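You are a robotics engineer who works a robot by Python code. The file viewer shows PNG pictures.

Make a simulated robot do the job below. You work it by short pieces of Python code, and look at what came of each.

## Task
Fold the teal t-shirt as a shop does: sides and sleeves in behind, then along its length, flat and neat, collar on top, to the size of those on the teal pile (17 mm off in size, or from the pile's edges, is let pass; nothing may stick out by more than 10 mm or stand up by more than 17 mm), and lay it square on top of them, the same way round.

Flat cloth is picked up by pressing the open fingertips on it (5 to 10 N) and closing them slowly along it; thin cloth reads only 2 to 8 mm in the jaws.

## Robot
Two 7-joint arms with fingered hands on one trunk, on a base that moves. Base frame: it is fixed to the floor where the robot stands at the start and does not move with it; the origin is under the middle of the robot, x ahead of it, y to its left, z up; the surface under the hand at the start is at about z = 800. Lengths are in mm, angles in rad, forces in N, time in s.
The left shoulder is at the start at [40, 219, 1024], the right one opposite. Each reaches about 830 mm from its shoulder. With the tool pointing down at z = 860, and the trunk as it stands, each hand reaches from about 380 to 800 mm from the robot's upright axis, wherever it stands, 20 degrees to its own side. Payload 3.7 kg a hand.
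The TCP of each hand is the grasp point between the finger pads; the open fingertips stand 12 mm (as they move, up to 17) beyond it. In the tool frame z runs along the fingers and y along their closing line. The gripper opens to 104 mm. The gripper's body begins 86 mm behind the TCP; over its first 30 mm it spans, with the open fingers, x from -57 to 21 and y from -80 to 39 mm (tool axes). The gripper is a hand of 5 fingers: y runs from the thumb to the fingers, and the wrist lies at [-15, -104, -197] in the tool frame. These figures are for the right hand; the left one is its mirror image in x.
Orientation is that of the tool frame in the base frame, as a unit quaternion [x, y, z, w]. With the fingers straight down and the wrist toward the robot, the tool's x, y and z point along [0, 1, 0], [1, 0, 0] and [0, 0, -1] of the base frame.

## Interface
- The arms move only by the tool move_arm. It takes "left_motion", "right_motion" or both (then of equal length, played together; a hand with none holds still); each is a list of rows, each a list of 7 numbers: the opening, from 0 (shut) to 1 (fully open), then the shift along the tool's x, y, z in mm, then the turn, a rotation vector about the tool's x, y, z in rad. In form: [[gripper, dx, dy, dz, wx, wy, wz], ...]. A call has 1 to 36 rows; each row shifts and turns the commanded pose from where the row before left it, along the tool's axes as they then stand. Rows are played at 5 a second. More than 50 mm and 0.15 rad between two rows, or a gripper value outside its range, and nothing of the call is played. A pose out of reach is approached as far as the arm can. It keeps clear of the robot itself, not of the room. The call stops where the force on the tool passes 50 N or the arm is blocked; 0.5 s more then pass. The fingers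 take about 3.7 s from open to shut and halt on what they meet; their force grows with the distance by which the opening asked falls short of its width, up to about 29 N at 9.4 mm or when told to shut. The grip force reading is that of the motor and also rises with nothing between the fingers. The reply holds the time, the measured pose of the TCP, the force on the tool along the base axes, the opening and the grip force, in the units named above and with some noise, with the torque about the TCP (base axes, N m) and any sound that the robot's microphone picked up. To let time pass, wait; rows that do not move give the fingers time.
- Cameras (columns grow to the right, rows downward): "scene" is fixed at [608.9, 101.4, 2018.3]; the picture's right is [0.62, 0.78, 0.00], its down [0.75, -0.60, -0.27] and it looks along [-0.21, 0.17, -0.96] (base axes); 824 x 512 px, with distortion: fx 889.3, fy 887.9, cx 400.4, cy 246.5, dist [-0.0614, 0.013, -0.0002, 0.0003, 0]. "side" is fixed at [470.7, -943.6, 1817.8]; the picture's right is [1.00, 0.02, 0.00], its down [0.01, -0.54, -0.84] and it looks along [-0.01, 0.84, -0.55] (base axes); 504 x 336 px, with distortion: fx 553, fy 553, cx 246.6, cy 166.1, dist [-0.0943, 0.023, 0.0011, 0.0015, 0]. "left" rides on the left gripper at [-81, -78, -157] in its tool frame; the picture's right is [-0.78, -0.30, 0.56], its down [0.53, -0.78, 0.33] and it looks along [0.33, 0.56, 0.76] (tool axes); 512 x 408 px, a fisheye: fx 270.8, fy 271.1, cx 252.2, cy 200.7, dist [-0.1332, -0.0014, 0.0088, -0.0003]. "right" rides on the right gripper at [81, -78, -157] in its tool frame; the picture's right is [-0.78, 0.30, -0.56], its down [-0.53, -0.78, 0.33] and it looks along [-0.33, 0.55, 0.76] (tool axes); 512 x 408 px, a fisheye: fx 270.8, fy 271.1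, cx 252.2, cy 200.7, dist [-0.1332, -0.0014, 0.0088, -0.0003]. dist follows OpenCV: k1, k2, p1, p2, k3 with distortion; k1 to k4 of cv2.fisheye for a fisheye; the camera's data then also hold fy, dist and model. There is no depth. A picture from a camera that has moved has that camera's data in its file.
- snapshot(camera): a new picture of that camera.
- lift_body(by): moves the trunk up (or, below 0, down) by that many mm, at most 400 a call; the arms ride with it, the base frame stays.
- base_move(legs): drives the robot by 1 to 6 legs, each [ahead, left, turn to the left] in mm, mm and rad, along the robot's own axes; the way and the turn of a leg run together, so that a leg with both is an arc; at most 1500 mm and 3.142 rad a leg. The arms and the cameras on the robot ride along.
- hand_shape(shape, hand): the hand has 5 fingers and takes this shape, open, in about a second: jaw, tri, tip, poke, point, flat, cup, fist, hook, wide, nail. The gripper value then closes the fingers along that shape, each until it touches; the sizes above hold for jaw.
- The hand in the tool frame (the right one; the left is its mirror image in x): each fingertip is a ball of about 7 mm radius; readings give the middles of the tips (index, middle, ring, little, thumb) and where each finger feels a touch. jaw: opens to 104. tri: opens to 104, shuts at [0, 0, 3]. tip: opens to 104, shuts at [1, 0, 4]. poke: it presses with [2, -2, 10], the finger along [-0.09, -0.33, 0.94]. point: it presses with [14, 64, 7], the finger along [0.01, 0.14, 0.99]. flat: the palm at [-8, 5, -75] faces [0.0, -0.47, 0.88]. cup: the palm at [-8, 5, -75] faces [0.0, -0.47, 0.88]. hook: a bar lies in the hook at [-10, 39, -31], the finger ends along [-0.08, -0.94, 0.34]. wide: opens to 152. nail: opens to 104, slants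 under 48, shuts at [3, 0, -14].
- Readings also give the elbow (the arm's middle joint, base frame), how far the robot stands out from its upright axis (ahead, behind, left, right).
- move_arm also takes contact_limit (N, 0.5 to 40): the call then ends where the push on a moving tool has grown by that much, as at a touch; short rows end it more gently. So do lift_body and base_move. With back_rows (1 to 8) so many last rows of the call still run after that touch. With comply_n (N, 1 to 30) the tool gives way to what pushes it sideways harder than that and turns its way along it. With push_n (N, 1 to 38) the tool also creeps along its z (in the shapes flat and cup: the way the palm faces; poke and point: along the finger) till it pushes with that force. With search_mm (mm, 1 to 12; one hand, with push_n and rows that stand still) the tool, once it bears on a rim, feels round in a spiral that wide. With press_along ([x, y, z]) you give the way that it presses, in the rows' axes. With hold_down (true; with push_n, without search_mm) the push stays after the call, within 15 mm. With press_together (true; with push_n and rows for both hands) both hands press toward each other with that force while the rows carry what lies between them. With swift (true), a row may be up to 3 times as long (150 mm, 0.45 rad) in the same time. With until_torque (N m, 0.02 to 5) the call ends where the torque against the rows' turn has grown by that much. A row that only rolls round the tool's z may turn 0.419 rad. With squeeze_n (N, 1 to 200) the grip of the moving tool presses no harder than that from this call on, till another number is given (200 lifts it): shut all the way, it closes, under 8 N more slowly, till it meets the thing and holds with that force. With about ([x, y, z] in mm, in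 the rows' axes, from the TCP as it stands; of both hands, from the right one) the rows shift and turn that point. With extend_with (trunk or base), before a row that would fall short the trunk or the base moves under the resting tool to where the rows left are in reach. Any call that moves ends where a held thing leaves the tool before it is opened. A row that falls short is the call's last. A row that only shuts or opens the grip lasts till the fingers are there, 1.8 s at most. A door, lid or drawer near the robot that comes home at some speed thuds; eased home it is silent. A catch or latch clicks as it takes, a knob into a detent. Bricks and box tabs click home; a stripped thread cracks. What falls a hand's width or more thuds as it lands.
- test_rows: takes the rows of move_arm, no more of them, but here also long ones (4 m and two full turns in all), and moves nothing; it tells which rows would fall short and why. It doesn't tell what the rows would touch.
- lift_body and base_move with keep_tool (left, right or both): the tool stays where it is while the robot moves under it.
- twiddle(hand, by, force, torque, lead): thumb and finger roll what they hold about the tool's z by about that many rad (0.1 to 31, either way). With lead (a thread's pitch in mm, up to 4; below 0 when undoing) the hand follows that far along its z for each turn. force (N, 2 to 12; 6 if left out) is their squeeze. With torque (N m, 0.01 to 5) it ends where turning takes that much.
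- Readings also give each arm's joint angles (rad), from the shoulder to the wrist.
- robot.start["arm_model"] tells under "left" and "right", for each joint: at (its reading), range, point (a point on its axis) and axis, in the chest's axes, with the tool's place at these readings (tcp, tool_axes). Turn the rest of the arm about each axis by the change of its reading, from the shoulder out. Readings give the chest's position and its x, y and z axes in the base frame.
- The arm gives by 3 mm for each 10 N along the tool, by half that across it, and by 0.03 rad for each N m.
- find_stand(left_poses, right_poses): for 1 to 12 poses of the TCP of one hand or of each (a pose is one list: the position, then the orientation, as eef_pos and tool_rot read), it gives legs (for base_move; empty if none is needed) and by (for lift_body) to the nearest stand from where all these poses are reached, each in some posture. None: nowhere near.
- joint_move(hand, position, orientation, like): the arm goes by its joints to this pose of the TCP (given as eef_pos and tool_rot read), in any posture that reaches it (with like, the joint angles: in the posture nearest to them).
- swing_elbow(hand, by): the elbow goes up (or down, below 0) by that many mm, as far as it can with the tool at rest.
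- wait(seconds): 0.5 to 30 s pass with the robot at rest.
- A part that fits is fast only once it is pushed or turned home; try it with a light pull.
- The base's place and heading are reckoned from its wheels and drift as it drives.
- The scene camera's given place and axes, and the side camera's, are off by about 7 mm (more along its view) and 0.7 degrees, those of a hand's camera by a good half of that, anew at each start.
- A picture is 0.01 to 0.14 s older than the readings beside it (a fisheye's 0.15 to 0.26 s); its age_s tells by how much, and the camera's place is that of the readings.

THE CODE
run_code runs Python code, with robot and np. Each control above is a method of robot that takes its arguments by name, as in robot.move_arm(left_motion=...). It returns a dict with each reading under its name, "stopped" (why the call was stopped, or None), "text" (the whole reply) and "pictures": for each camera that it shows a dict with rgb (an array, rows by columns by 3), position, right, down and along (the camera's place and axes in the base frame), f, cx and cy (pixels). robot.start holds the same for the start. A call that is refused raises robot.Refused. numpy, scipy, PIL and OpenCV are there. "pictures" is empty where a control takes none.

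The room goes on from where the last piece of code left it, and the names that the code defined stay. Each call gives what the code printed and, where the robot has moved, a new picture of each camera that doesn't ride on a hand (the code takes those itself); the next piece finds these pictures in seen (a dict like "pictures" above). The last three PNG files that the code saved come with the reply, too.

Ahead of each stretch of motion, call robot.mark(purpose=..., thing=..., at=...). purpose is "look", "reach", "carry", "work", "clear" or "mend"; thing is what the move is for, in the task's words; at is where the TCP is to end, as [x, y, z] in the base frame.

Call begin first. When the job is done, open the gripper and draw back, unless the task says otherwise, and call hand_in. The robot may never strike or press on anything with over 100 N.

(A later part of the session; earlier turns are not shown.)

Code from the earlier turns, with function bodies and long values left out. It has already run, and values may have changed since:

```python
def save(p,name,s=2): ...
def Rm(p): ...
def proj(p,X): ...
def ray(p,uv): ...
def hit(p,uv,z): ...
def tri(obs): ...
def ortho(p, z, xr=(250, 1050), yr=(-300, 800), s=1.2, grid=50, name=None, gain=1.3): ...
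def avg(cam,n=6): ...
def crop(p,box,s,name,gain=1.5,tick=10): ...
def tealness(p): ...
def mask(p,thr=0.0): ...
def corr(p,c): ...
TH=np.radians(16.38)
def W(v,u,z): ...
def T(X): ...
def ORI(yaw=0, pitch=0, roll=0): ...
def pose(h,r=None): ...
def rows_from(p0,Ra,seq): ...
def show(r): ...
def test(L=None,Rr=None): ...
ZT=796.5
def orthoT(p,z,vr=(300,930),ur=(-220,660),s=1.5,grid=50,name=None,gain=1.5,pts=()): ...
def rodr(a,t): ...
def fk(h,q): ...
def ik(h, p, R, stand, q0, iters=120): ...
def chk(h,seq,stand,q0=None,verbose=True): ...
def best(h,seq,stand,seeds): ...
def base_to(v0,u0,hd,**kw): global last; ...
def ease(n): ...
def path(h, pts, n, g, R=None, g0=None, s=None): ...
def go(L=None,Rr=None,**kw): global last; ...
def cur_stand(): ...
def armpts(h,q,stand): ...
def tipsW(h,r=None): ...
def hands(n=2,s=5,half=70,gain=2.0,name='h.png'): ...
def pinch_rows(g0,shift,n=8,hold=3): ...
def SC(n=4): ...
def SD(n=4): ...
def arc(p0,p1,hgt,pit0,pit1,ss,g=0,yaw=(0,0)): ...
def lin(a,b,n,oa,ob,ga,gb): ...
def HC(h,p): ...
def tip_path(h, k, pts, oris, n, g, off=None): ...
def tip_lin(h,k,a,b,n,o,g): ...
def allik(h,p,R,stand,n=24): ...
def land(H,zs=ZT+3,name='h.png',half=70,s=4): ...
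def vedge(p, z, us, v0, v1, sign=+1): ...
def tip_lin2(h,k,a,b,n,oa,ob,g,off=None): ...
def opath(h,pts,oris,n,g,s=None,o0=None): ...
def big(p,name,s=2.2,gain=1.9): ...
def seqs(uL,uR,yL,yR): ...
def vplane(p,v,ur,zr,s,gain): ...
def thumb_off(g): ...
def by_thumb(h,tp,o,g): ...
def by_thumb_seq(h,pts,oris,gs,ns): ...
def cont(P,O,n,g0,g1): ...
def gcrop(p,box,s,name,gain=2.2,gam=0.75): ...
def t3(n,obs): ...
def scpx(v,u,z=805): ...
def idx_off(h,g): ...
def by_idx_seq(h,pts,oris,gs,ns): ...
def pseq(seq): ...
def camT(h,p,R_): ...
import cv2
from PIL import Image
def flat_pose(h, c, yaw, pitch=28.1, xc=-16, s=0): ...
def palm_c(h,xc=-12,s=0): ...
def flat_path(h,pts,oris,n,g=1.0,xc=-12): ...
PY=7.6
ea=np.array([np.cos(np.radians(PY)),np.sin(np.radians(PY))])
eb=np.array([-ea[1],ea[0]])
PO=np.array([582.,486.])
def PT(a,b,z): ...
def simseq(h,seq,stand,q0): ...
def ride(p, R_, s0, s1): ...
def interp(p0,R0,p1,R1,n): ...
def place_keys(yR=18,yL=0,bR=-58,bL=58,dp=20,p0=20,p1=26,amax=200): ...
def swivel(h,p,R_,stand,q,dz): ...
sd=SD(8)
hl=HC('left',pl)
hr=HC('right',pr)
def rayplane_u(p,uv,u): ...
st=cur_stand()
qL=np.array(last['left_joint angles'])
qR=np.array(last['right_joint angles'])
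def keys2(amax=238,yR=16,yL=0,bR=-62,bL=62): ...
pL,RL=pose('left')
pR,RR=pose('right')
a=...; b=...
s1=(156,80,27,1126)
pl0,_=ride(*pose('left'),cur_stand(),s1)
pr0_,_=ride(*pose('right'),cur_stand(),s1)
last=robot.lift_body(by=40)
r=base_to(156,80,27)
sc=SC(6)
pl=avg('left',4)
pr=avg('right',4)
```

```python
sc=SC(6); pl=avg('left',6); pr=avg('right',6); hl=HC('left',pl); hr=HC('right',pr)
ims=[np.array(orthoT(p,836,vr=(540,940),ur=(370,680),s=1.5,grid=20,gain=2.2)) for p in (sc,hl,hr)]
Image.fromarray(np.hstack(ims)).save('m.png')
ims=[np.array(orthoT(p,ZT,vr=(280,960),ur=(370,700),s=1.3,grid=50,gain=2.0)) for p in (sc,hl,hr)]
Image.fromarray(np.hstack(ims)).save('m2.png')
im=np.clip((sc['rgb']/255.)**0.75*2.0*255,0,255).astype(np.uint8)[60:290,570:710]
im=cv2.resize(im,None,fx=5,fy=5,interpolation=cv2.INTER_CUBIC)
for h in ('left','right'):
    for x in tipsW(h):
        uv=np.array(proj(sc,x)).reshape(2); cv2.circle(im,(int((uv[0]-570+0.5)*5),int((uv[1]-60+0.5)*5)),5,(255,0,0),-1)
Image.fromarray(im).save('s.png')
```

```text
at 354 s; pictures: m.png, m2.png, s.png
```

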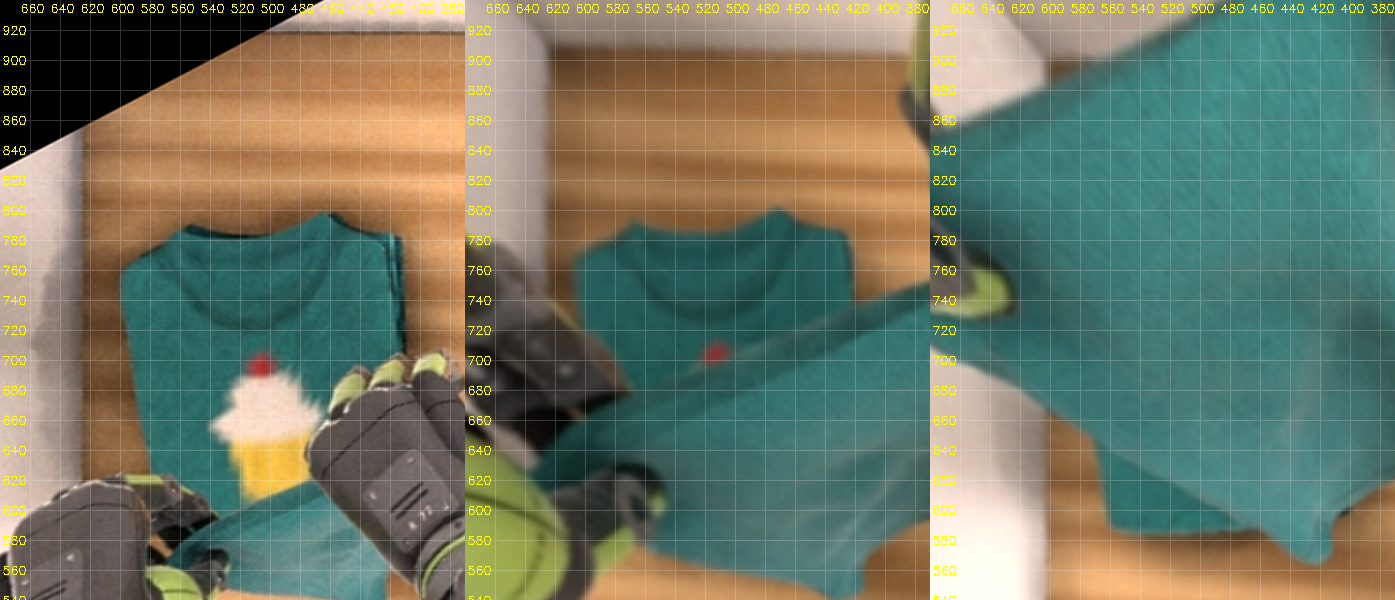

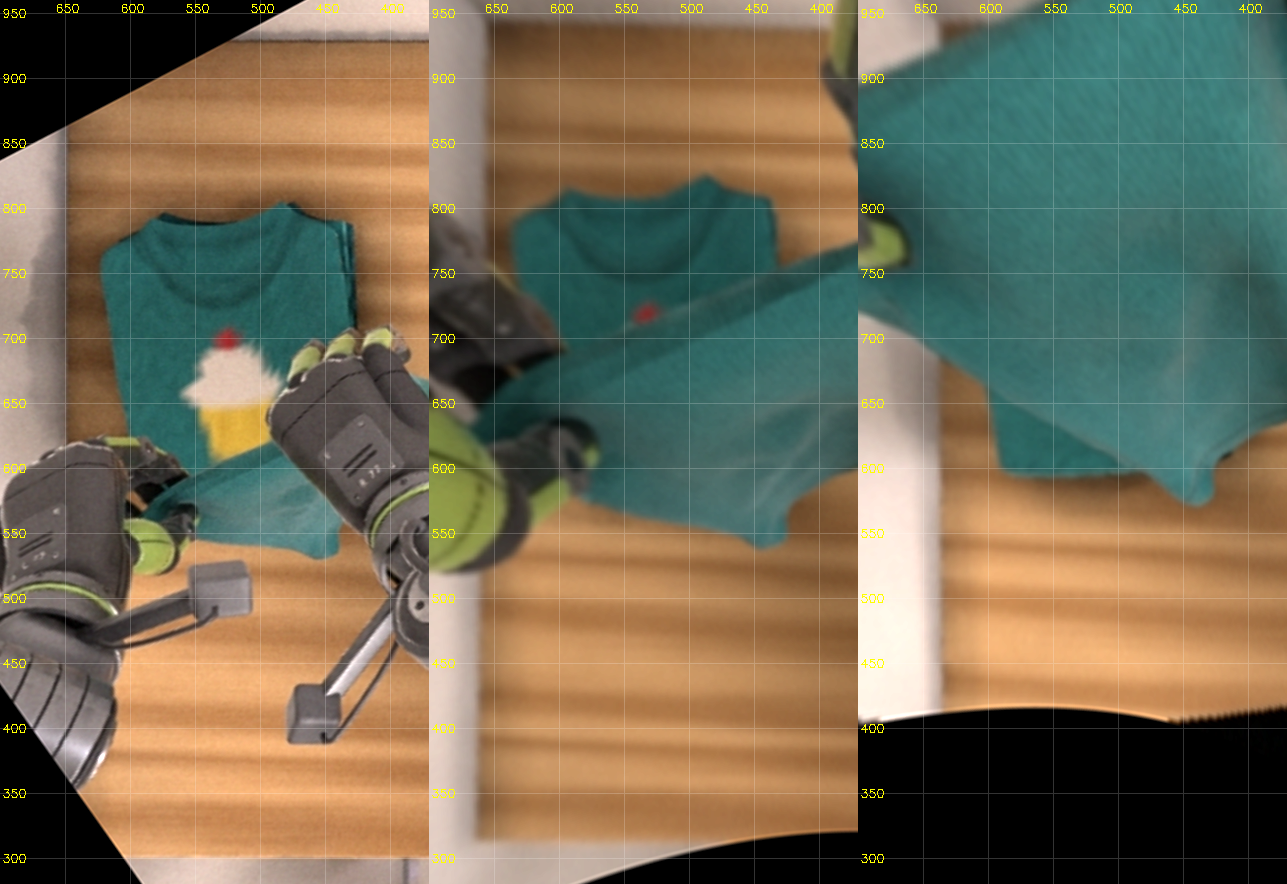

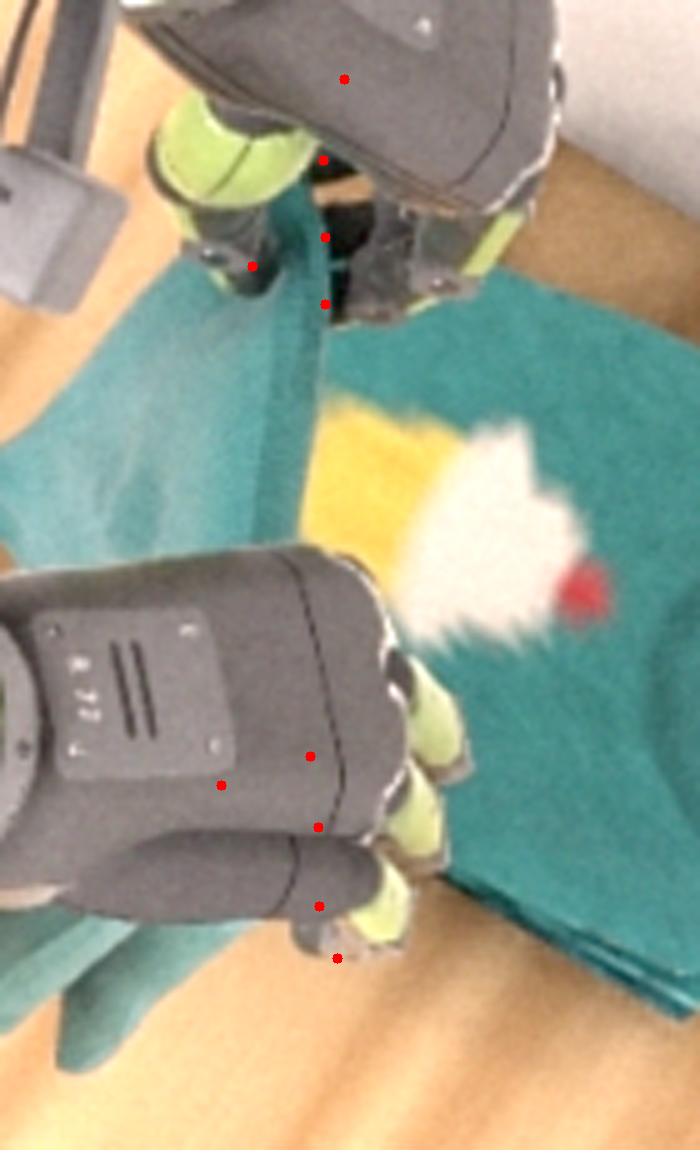

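```python
from scipy.interpolate import PchipInterpolator as PI
def pair(c,yaw,pL,da=0.,dz=0.,half=63.6,yRr=16,dp=20):
    # c: told midpoint (v,u,z); da: left minus right along axis; dz: left minus right height
    e=np.array([np.cos(np.radians(yaw)),np.sin(np.radians(yaw))]); f=np.array([-e[1],e[0]])
    l=np.array(c[:2])+half*f+da/2*e; r=np.array(c[:2])-half*f-da/2*e
    return (W(l[0],l[1],c[2]+dz/2),ORI(yaw,pL),0.0),(W(r[0],r[1],c[2]-dz/2),ORI(yaw+yRr,pL+dp),0.0)
def pair_path(K,n,ss=None,**kw):
    K=np.array(K,float); d=np.r_[0,np.cumsum(np.linalg.norm(np.diff(K[:,:3],axis=0),axis=1))]; d/=d[-1]
    f=PI(d,K,axis=0); L=[];R_=[]
    for s in (ease(n) if ss is None else ss):
        k=f(s); a,b=pair(k[:3],k[3],k[4],k[5],k[6],**kw); L.append(a); R_.append(b)
    return L,R_
def cur_key(yaw,pL):
    l=T(pose('left')[0]); r=T(pose('right')[0]); e=np.array([np.cos(np.radians(yaw)),np.sin(np.radians(yaw))]); f=np.array([-e[1],e[0]])
    c=(l+r)/2; print('half',round((l-r)[:2]@f/2,1))
    return [c[0],c[1],c[2],yaw,pL,(l-r)[:2]@e,l[2]-r[2]]
def PK(a,z,pL,da,dz,b=-5.0):
    x=PT(a,b,z); return [x[0],x[1],z,PY,pL,da,dz]
k0=cur_key(26.8,-2); print(np.round(k0,1))
k2=PK(232,1062,40,0,-8); print(np.round(k2,1))
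k1=[(k0[0]+k2[0])/2-8,(k0[1]+k2[1])/2+6,1082,16,19,0,-7]
Ls,Rs=pair_path([k0,k1,k2],24)
st=cur_stand()
a=simseq('left',Ls,st,last['left_joint angles']); b=simseq('right',Rs,st,last['right_joint angles'])
for i in range(0,24,3): print(np.round(T(Ls[i][0])),np.round(T(Rs[i][0])),'elb',np.round(a[i][3]),np.round(b[i][3]),'cam',round(np.linalg.norm(camT('left',*Ls[i][:2])-camT('right',*Rs[i][:2]))))
print(np.round(T(Ls[-1][0])),np.round(a[-1][0],2),np.round(b[-1][0],2),a[-1][1],b[-1][1],np.round(a[-1][3]),np.round(a[-1][4]))
test(Ls,Rs)
```

```text
half 64.0
[ 611.1  354.7 1088.7   26.8   -2.    -2.8   -5.8]
[ 812.6  511.7 1062.     7.6   40.     0.    -8. ]
[ 582.  412. 1086.] [ 642.  299. 1092.] elb [ 231.  523. 1295.] [ 565. -110. 1287.] cam 71
[ 597.  426. 1085.] [ 652.  311. 1091.] elb [ 231.  527. 1290.] [ 567.  -99. 1284.] cam 71
[ 625.  451. 1084.] [ 673.  333. 1090.] elb [ 232.  534. 1278.] [ 570.  -76. 1276.] cam 70
[ 662.  482. 1081.] [ 702.  361. 1088.] elb [ 237.  541. 1260.] [ 574.  -46. 1260.] cam 69
[ 703.  512. 1077.] [ 735.  389. 1084.] elb [ 247.  545. 1239.] [ 575.  -13. 1239.] cam 67
[ 744.  539. 1070.] [ 769.  415. 1078.] elb [ 265.  544. 1214.] [ 572.   21. 1213.] cam 65
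[ 778.  560. 1064.] [ 798.  434. 1072.] elb [ 286.  534. 1192.] [ 564.   50. 1186.] cam 63
[ 800.  572. 1059.] [ 817.  446. 1067.] elb [ 305.  520. 1184.] [ 556.   69. 1166.] cam 62
[ 804.  575. 1058.] [ 1.81  0.37 -2.14  0.85  1.45 -0.04  0.63] [ 1.71 -0.06 -2.08  0.97  0.09 -1.06  2.03] 0.1704508537549905 0.03347564794599592 [ 312.  513. 1189.] [ 597.  562. 1142.]
every row is in reach
left fingertips at the last pose, as now bent (base frame): [[624.0, 777.0, 1064.0], [616.0, 793.0, 1063.0], [604.0, 806.0, 1063.0], [592.0, 817.0, 1073.0], [607.0, 776.0, 1054.0]]
right fingertips at the last pose, as now bent (base frame): [[665.0, 672.0, 1076.0], [675.0, 660.0, 1075.0], [683.0, 644.0, 1072.0], [685.0, 626.0, 1081.0], [657.0, 662.0, 1061.0]]
at 354 s; pictures: scene, side
```

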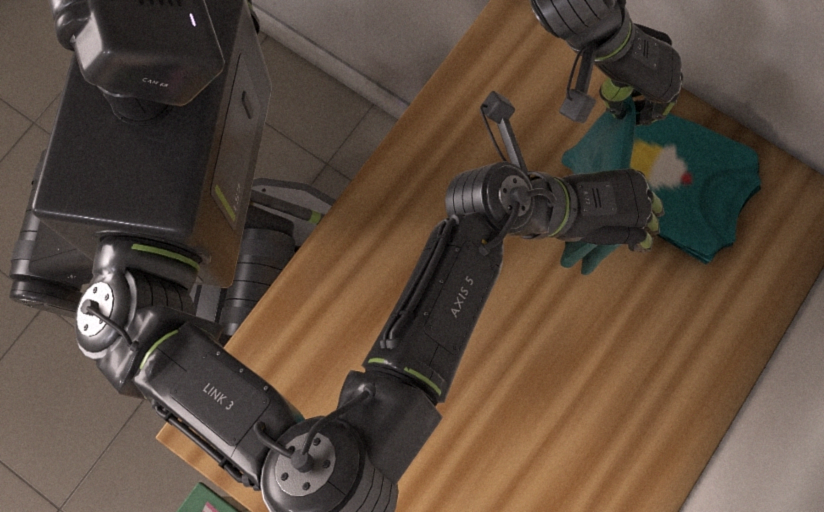

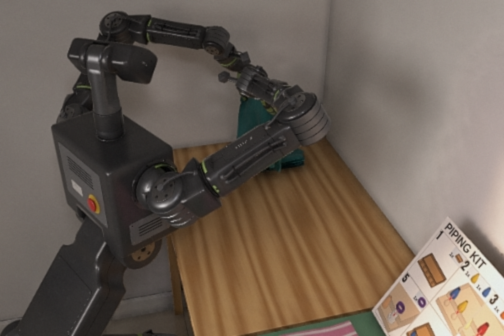

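```python
robot.mark(purpose='carry',thing='teal t-shirt',at=list(map(float,W(*k2[:3]))))
go(Ls,Rs)
sc=SC(6); pl=avg('left',4); pr=avg('right',4)
big(pl,'l.png',s=2); big(pr,'r.png',s=2)
sd=SD(8); gcrop(sd,(220,50,370,200),6,'d.png',gain=2.4,gam=0.8)
```

```text
left vuz [ 805.6  576.5 1058.3] F [0.5, -0.2, -0.7] open 10.3 grip 13.8 elbow [ 306.  519. 1176.] q [1.761, 0.394, -1.984, 0.838, 1.513, -0.11, 0.428]
right vuz [ 820.9  449.3 1066. ] F [0.2, 0.5, -0.7] open 6.6 grip 14.4 elbow [ 558.   65. 1147.] q [1.656, -0.021, -1.944, 0.986, -0.01, -1.072, 1.944]
t 360.0 stopped None base [127.3, 116.8, 0.754] chest [127.0, 121.3, 1126.6]
at 362 s; pictures: scene, side, l.png, r.png, d.png
```

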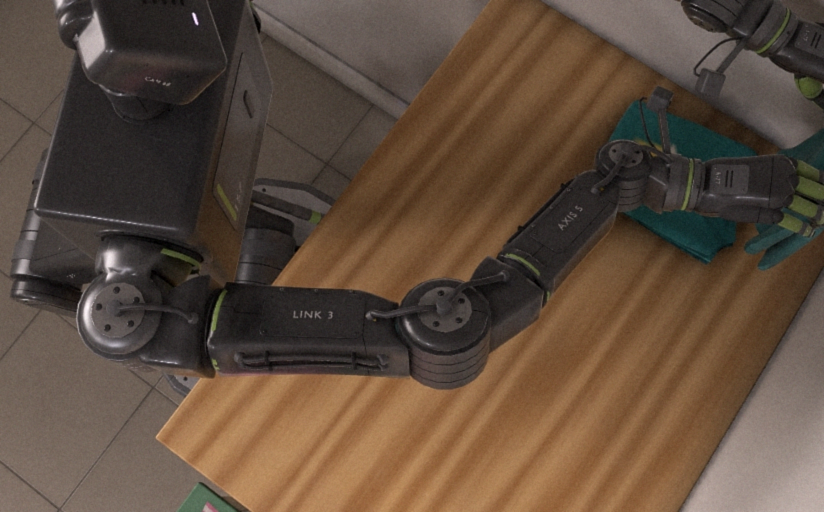

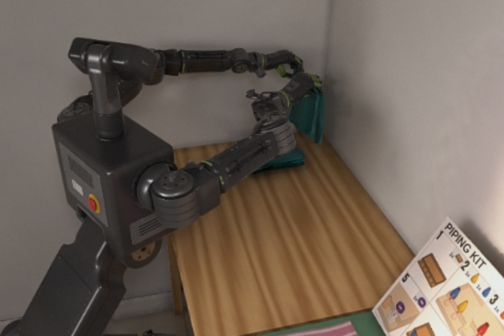

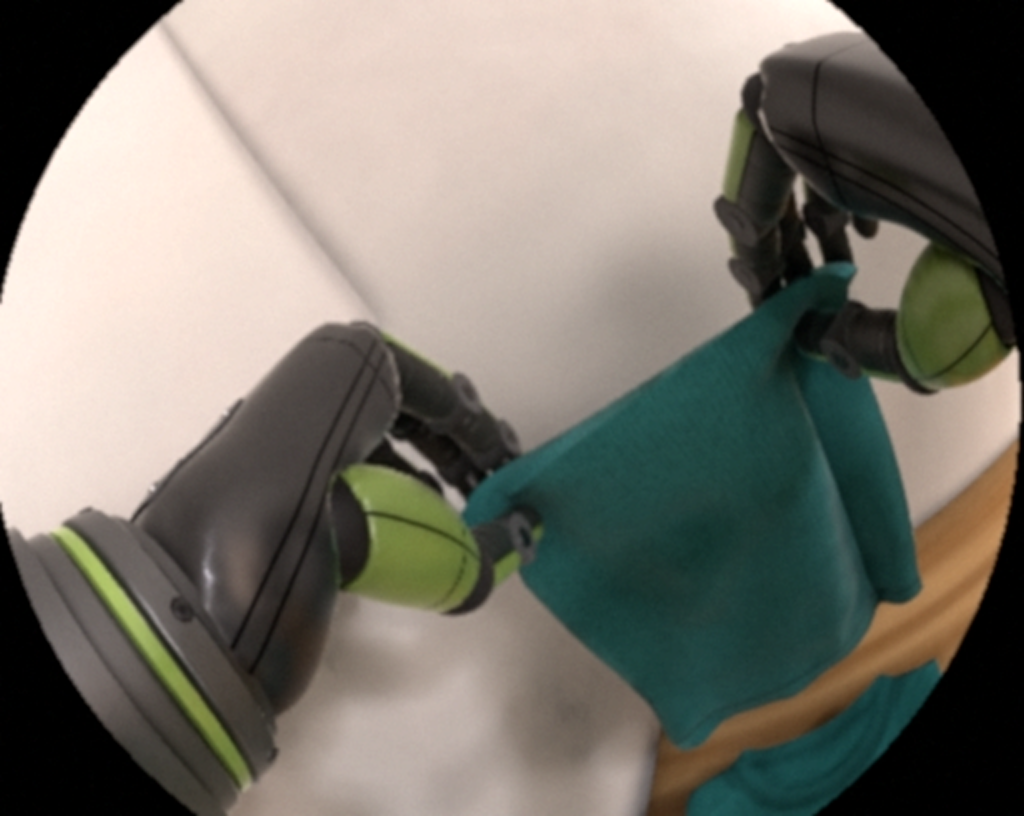

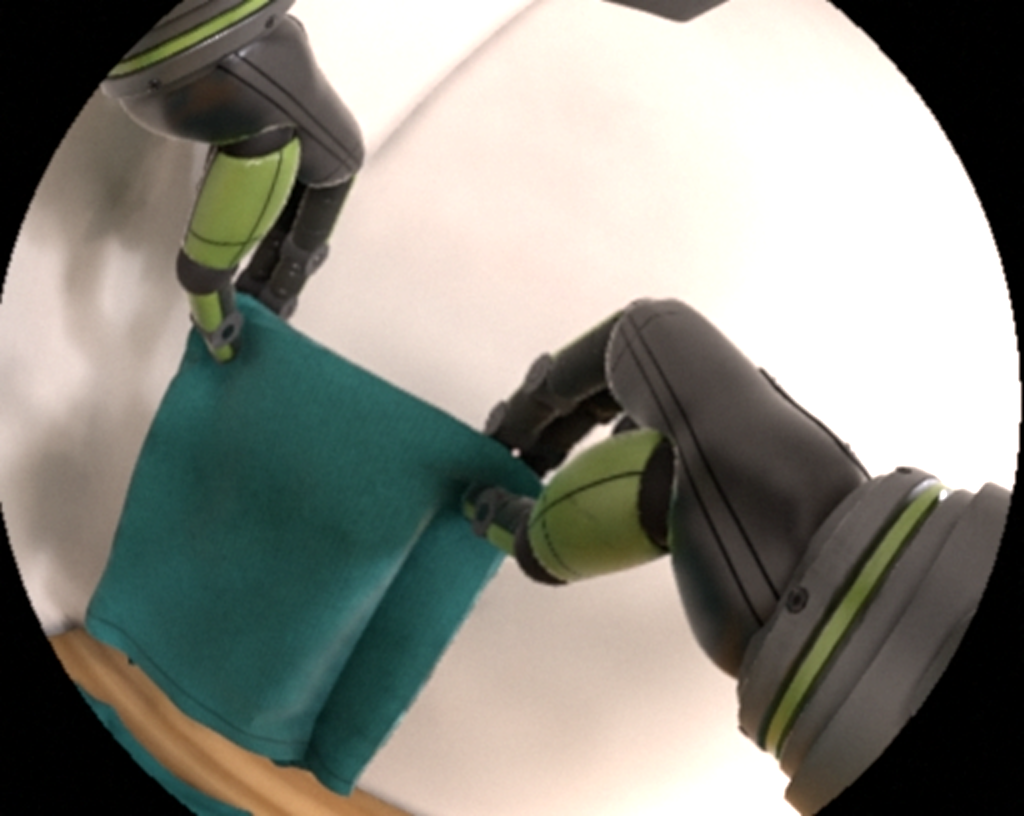

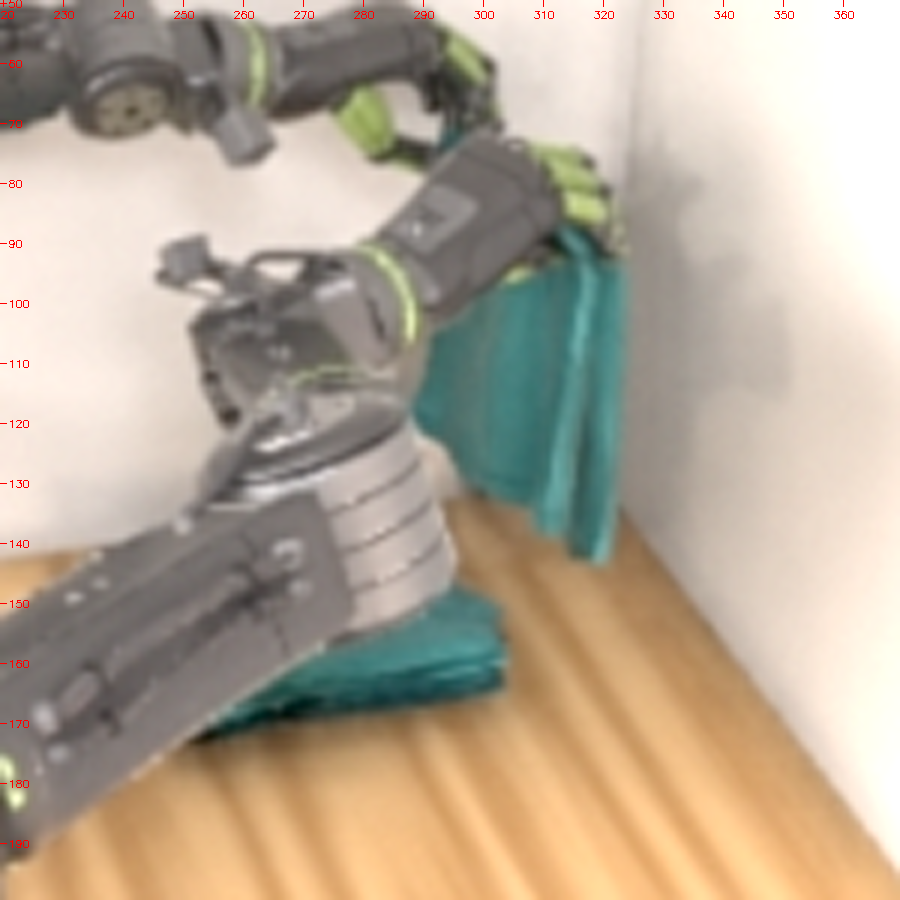

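```python
hl=HC('left',pl); hr=HC('right',pr)
def ab(x): 
    d=np.array(x[:2])-PO; return np.round([d@ea,d@eb,x[2]],1)
def t3p(nm,obs):
    X=tri([o[0] for o in obs],[o[1] for o in obs]) if False else None
    t3(nm,obs)
t3('hemR',[(hl,(459,297)),(hr,(175,397)),(sd,(311,139))])
t3('hemR sc',[(hl,(459,297)),(sc,(747,253)),(sd,(311,139))])
t3('hemL',[(hl,(345,372)),(hr,(43,314)),(sd,(289,120))])
t3('shR',[(sc,(761,268)),(sd,(319,143))])
gcrop(sc,(690,120,824,290),6,'s.png',gain=3,gam=0.75)
gcrop(pl,(350,110,490,330),4.5,'l.png',gain=3,gam=0.75)
print(last['right_fingertips'],last['left_fingertips'])
```

```text
hemR [810.4 431.8 896.7] [[5.5, -6.3], [-10.0, -0.1], [0.5, -0.9]]
hemR sc [812.1 438.  888.3] [[1.1, -0.1], [1.1, -1.3], [0.2, 0.3]]
hemL [782.1 575.4 893.9] [[4.9, -1.6], [-4.1, -4.2], [0.4, -0.1]]
shR [840.7 436.3 870.4] [[-0.0, -0.0], [0.0, 0.0]]
[[6.8, 13.2, 3.7], [-10.3, 10.9, 4.9], [-28.1, 6.2, 0.1], [-43.4, 6.7, -12.0], [1.8, -5.3, 0.3]] [[-6.9, 14.4, 3.6], [10.9, 11.6, 3.6], [28.1, 8.8, -0.4], [43.1, 9.4, -11.7], [-2.7, -5.0, 0.3]]
at 362 s; pictures: s.png, l.png
```

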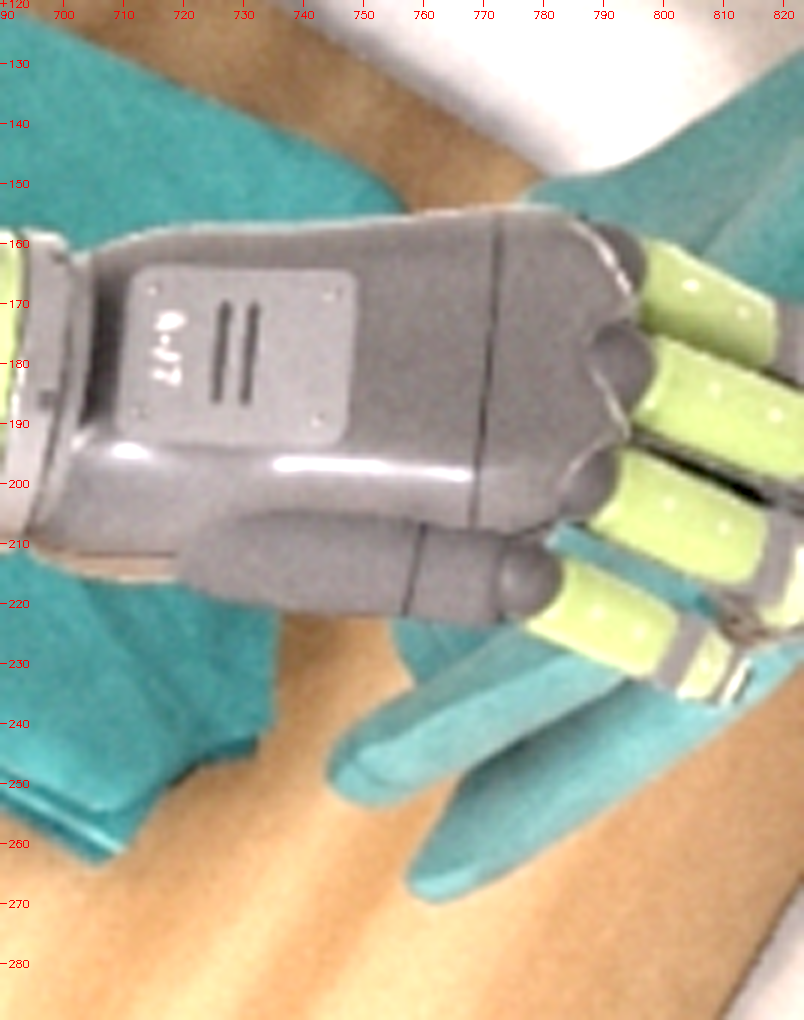

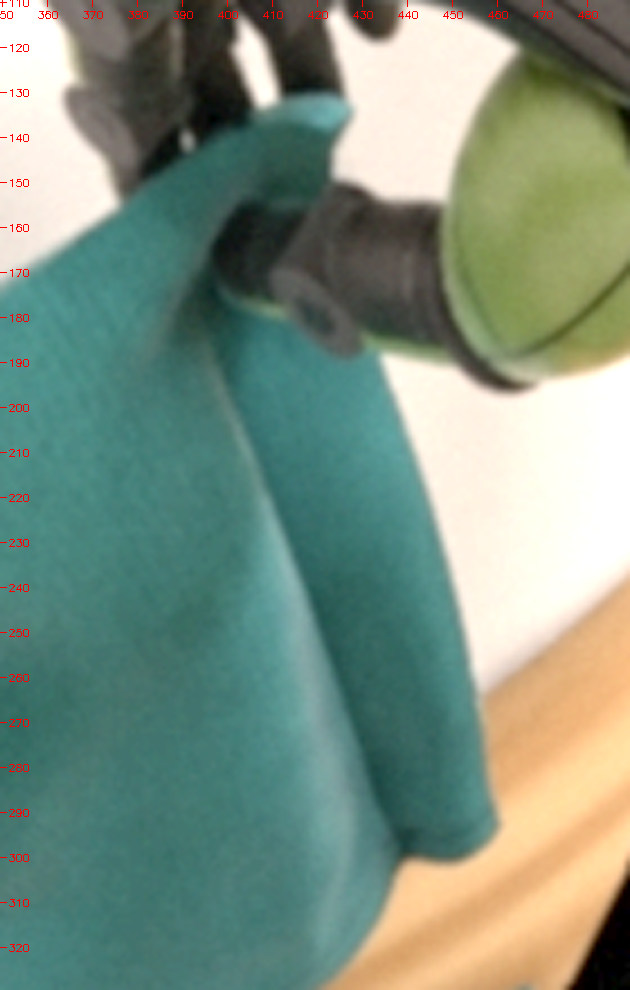

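```python
st=cur_stand(); qL=np.array(last['left_joint angles']); qR=np.array(last['right_joint angles'])
k0=cur_key(7.6,40); print(np.round(k0,1))
KA=[k0,PK(234,1020,38,0,-8),PK(215,1002,35,0,-8),PK(180,996,33,1,-7),PK(135,964,31,2,-6),PK(92,922,30,3,-5)]
KB=[KA[-1],PK(55,884,30,4,-3),PK(32,862,30,5,-1),PK(21.5,853,30,5,0)]
LA,RA=pair_path(KA,26); LB,RB=pair_path(KB,14)
for dz in (-100,-130,-160):
    q,el=swivel('left',*pose('left'),st,qL,dz)
    a=simseq('left',LA+LB,st,q)
    print(dz,np.round(q,2),np.round(el),'u',np.round([o[3][1] for o in a[::5]+[a[-1]]]),'z',np.round([o[3][2] for o in a[::5]+[a[-1]]]),np.round(a[-1][0],2),round(max(o[1] for o in a),1))
b=simseq('right',RA+RB,st,qR)
for o in b[::8]+[b[-1]]: print(np.round(o[0],2),np.round(o[3]),np.round(o[4]),round(o[1],1))
print([round(np.linalg.norm(camT('left',*x[:2])-camT('right',*y[:2]))) for x,y in list(zip(LA+LB,RA+RB))[::5]])
test(LA[::2]+LB[::2],RA[::2]+RB[::2])
```

```text
half 64.1
[ 813.3  512.9 1062.2    7.6   40.     1.6   -7.7]
-100 [ 1.34  0.33 -0.85  0.83  0.99 -0.52 -0.03] [ 320.  507. 1071.] u [507. 504. 524. 548. 557. 558. 560. 559. 558.] z [1070. 1058. 1037. 1011.  991.  984.  974.  960.  955.] [ 0.62  0.84 -0.75  1.72  0.53 -0.56  0.51] 0.2
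-130 [ 1.23  0.19 -0.41  0.83  0.76 -0.66 -0.25] [ 338.  476. 1042.] u [475. 473. 484. 498. 501. 501. 499. 495. 493.] z [1040. 1029.  998.  958.  930.  920.  907.  890.  885.] [ 0.4   0.55 -0.3   1.72  0.64 -0.76  0.03] 0.2
-160 [ 1.29 -0.23  0.67  0.83  0.14 -0.87 -0.85] [ 391.  377. 1056.] u [375. 375. 356. 328. 311. 307. 300. 287. 282.] z [1054. 1043. 1013.  976.  947.  934.  917.  891.  882.] [ 0.57 -0.36  0.66  1.72  0.34 -1.29 -1.02] 0.2
[ 1.65 -0.03 -1.95  0.97 -0.01 -1.07  1.95] [ 560.   69. 1144.] [ 623.  347. 1073.] 0.1
[ 1.58 -0.03 -1.96  0.98 -0.   -1.08  1.96] [ 560.   70. 1121.] [ 614.  345. 1034.] 0.2
[ 1.56 -0.01 -1.96  1.31  0.05 -1.36  1.95] [ 564.   63. 1116.] [ 530.  334. 1010.] 0.1
[ 1.49 -0.04 -1.99  1.38  0.01 -1.48  1.99] [ 557.   71. 1093.] [487. 329. 972.] 0.0
[ 1.41 -0.09 -2.04  1.4  -0.03 -1.58  2.04] [ 547.   80. 1068.] [452. 324. 935.] 0.1
[ 1.33 -0.14 -2.08  1.4  -0.07 -1.66  2.08] [ 532.   91. 1043.] [416. 319. 900.] 0.0
[63, 62, 64, 66, 68, 68, 69, 72]
every row is in reach
left fingertips at the last pose, as now bent (base frame): [[436.0, 692.0, 857.0], [427.0, 707.0, 856.0], [415.0, 720.0, 857.0], [404.0, 732.0, 868.0], [418.0, 688.0, 850.0]]
right fingertips at the last pose, as now bent (base frame): [[472.0, 589.0, 861.0], [483.0, 575.0, 859.0], [489.0, 557.0, 858.0], [492.0, 540.0, 867.0], [465.0, 576.0, 849.0]]
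at 362 s; pictures: scene, side
```

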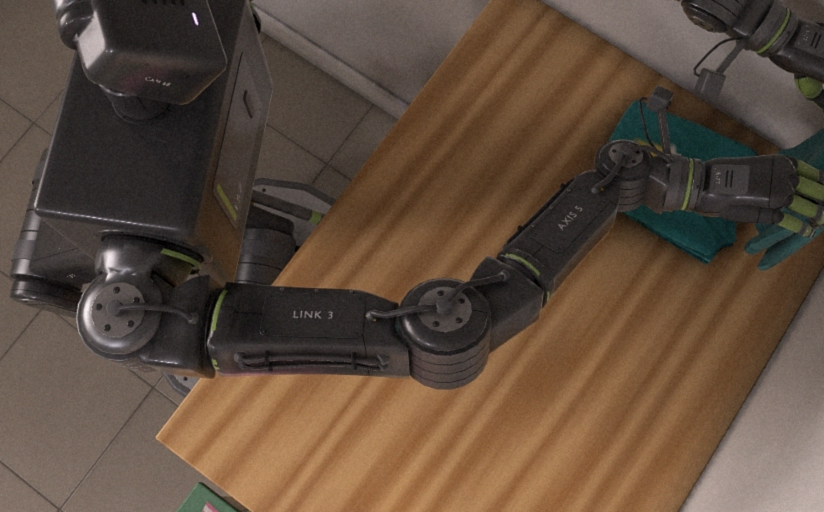

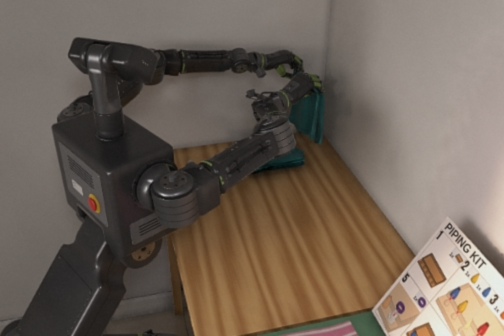

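```python
robot.mark(purpose='carry',thing='teal t-shirt (lay it on the pile)',at=list(map(float,W(*KB[-1][:3]))))
last=robot.swing_elbow(hand='left',by=-112); show(last)
k0=cur_key(7.6,40)
K1=[k0,PK(235,1022,38,0,-8),PK(218,1003,35,0,-8),PK(180,995,33,1,-7),PK(155,980,32,1.5,-6.5)]
L1,R1=pair_path(K1,18)
a=simseq('left',L1,cur_stand(),last['left_joint angles']); print([np.round(o[3]) for o in a[::6]+[a[-1]]])
if T(np.array(last['left_elbow']))[1]<540 and last['stopped'] is None:
    go(L1,R1)
sc=SC(6); pl=avg('left',4); pr=avg('right',4)
big(pl,'l.png',s=2,gain=2.3); big(pr,'r.png',s=2,gain=2.3)
sd=SD(8); gcrop(sd,(220,60,350,190),7,'d.png',gain=2.4,gam=0.8)
```

```text
left vuz [ 804.8  575.6 1058.1] F [0.3, -0.1, -0.3] open 10.3 grip 14.1 elbow [ 318.  505. 1066.] q [1.323, 0.326, -0.801, 0.848, 0.944, -0.541, -0.031]
right vuz [ 821.1  449.3 1066.2] F [0.2, 0.7, -0.4] open 6.6 grip 14.0 elbow [ 558.   65. 1148.] q [1.658, -0.023, -1.95, 0.986, -0.007, -1.072, 1.95]
t 363.7 stopped None base [127.3, 116.8, 0.754] chest [127.3, 121.5, 1127.0]
half 63.7
[array([ 321.,  505., 1065.]), array([ 322.,  500., 1052.]), array([ 273.,  532., 1022.]), array([ 253.,  540., 1010.])]
left vuz [728.6 563.  976.7] F [0.7, 0.0, -0.3] open 10.3 grip 14.3 elbow [ 251.  538. 1009.] q [1.082, 0.529, -0.791, 1.279, 0.764, -0.702, 0.229]
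right vuz [744.  438.5 983.7] F [0.4, 0.3, -0.3] open 4.6 grip 14.1 elbow [ 565.   47. 1086.] q [1.449, 0.042, -1.745, 1.265, -0.11, -1.297, 1.785]
t 368.5 stopped None base [127.3, 116.8, 0.754] chest [126.5, 121.3, 1127.8]
at 369 s; pictures: scene, side, l.png, r.png, d.png
```

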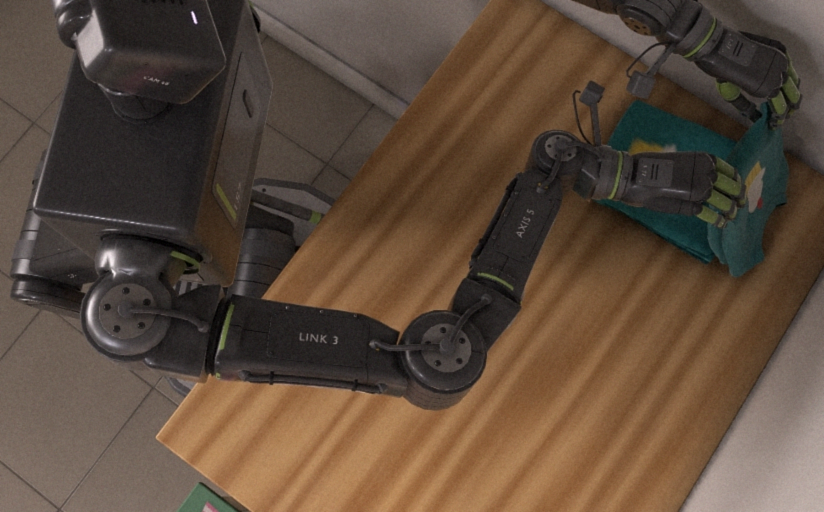

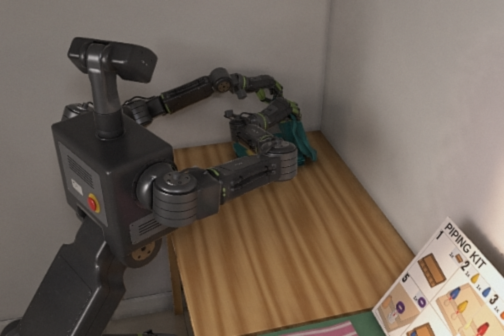

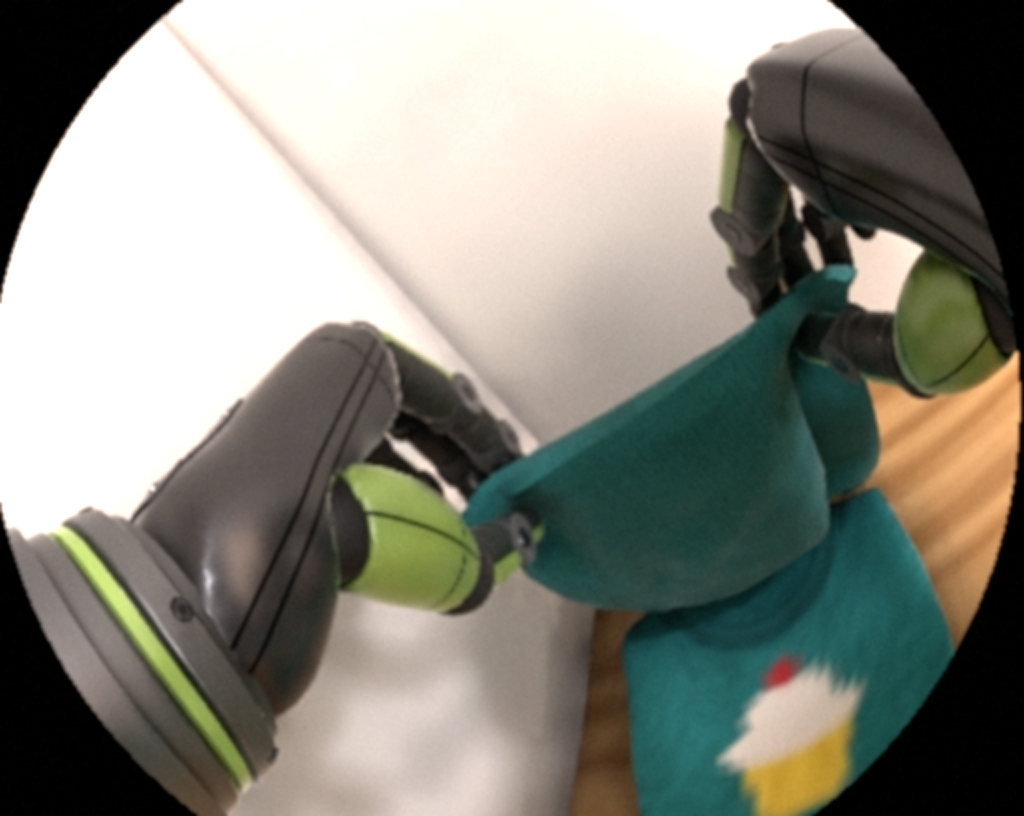

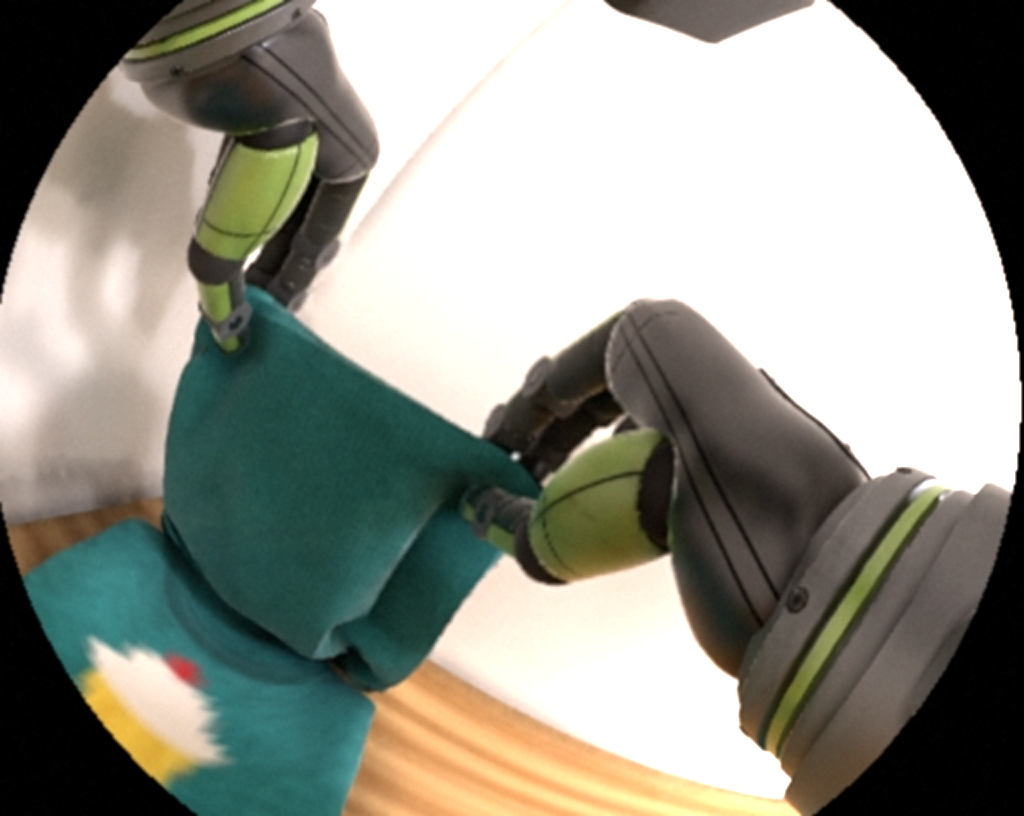

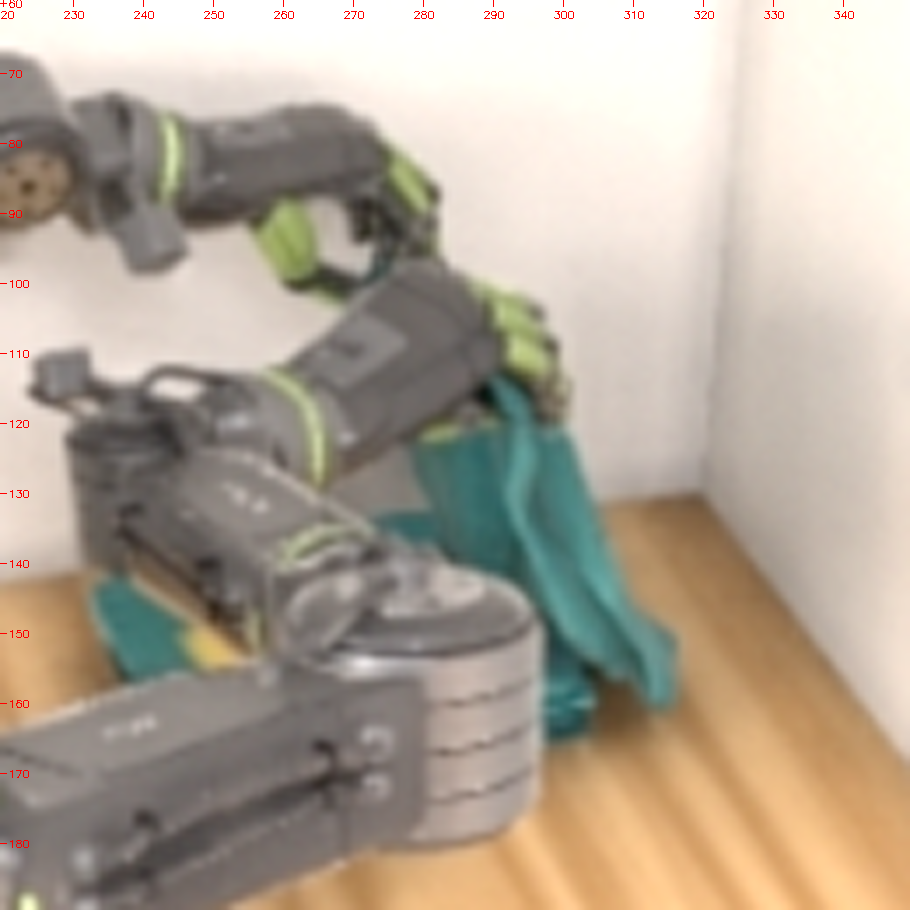

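```python
gcrop(sc,(660,80,824,300),4.5,'s.png',gain=3,gam=0.75)
def orthoP(p,z,ar=(-40,280),br=(-130,130),s=3,grid=25,gain=2.2):
    A=np.arange(ar[1],ar[0],-1/s); B=np.arange(br[1],br[0],-1/s)
    aa,bb=np.meshgrid(A,B,indexing='ij')
    v=PO[0]+aa*ea[0]+bb*eb[0]; u=PO[1]+aa*ea[1]+bb*eb[1]
    c,s_=np.cos(np.radians(TH)) if TH>1 else np.cos(TH), np.sin(np.radians(TH)) if TH>1 else np.sin(TH)
    o=W(0,0,0); ex=W(1,0,0)-o; ey=W(0,1,0)-o
    X=o+v[...,None]*ex+u[...,None]*ey+np.array([0,0,z])
    uv=np.array(proj(p,X.reshape(-1,3))).reshape(aa.shape+(2,)).astype(np.float32)
    im=cv2.remap(np.asarray(p['rgb'],np.float32),uv[...,0],uv[...,1],cv2.INTER_CUBIC)
    im=np.clip((np.clip(im,0,255)/255.)**0.85*gain*255,0,255).astype(np.uint8).copy()
    ov=im.copy()
    for a_ in range(-200,400,grid):
        if ar[0]<a_<ar[1]:
            y=int((ar[1]-a_)*s); cv2.line(ov,(0,y),(im.shape[1],y),(255,255,255),1); cv2.putText(im,str(a_),(2,y-2),0,0.4,(255,255,0),1); cv2.putText(ov,str(a_),(2,y-2),0,0.4,(255,255,0),1)
    for b_ in range(-200,400,grid):
        if br[0]<b_<br[1]:
            x=int((br[1]-b_)*s); cv2.line(ov,(x,0),(x,im.shape[0]),(255,255,255),1); cv2.putText(im,str(b_),(x-10,12),0,0.4,(255,255,0),1); cv2.putText(ov,str(b_),(x-10,12),0,0.4,(255,255,0),1)
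    return cv2.addWeighted(im,0.8,ov,0.2,0)
Image.fromarray(orthoP(sc,836,ar=(-40,300))).save('o1.png')
```

```text
at 369 s; pictures: s.png, o1.png
```

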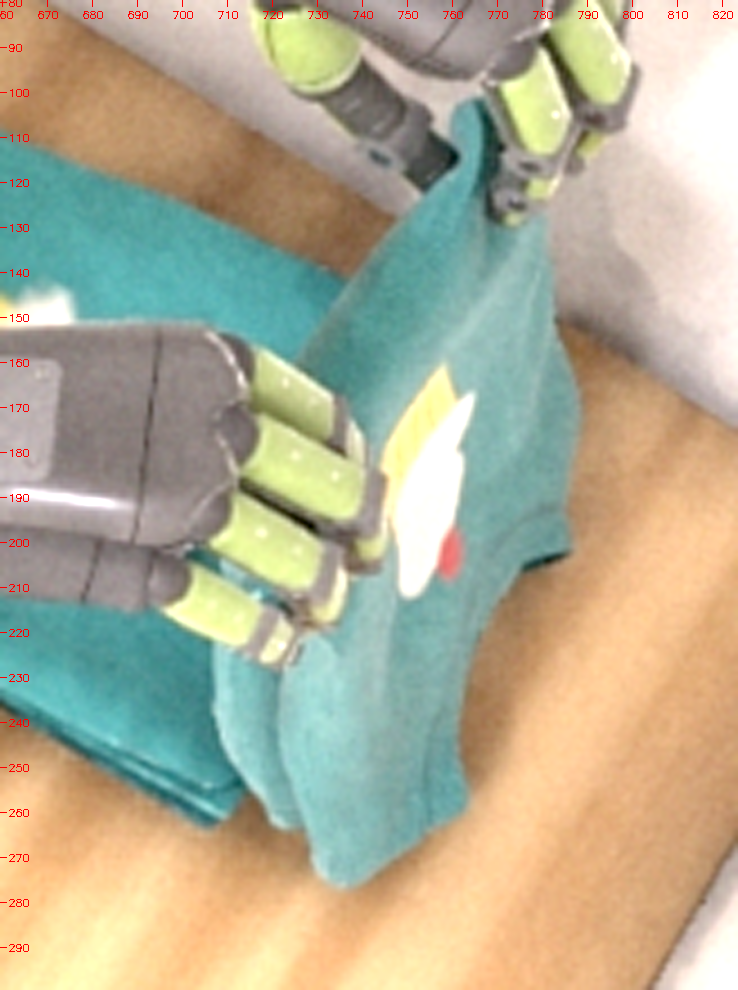

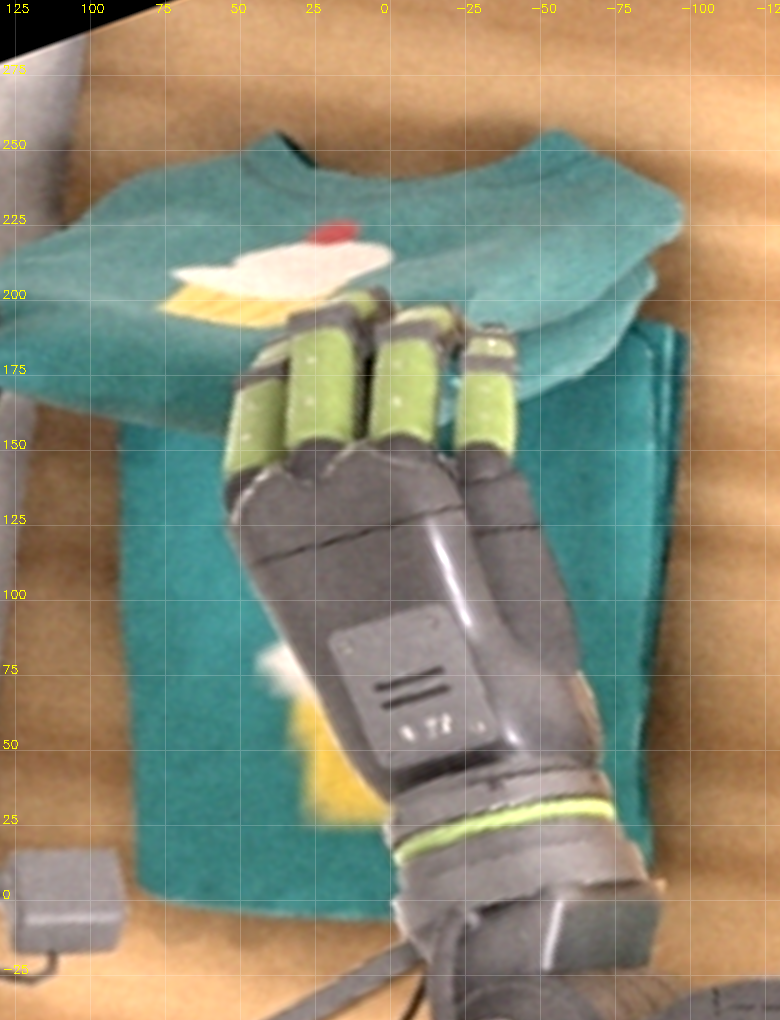

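```python
k0=cur_key(7.6,32)
K2=[k0,PK(120,952,31,2,-6,b=-4),PK(85,918,30,3,-5,b=-3.5),PK(55,888,30,4,-3,b=-3.5),PK(36,868,30,5,-1,b=-3.5)]
L2,R2=pair_path(K2,17)
a=simseq('left',L2,cur_stand(),last['left_joint angles']); print([np.round(o[3]) for o in a[::6]+[a[-1]]])
go(L2,R2)
sc=SC(6); pl=avg('left',4); pr=avg('right',4)
big(pl,'l.png',s=2,gain=2.3); big(pr,'r.png',s=2,gain=2.3)
Image.fromarray(orthoP(sc,852,ar=(-40,280))).save('o1.png')
```

```text
half 62.7
[array([ 252.,  540., 1008.]), array([207., 551., 985.]), array([148., 555., 959.]), array([132., 554., 953.])]
left vuz [611.6 551.1 867.4] F [0.7, 0.2, -0.1] open 10.1 grip 14.3 elbow [130. 552. 951.] q [0.648, 0.785, -0.7, 1.686, 0.592, -0.602, 0.41]
right vuz [623.8 423.4 868.1] F [0.3, 0.8, 0.3] open 4.6 grip 14.4 elbow [527.  51. 982.] q [1.101, -0.021, -1.719, 1.412, -0.4, -1.553, 1.761]
t 372.3 stopped None base [127.3, 116.8, 0.754] chest [125.2, 120.6, 1127.2]
at 373 s; pictures: scene, side, l.png, r.png, o1.png
```

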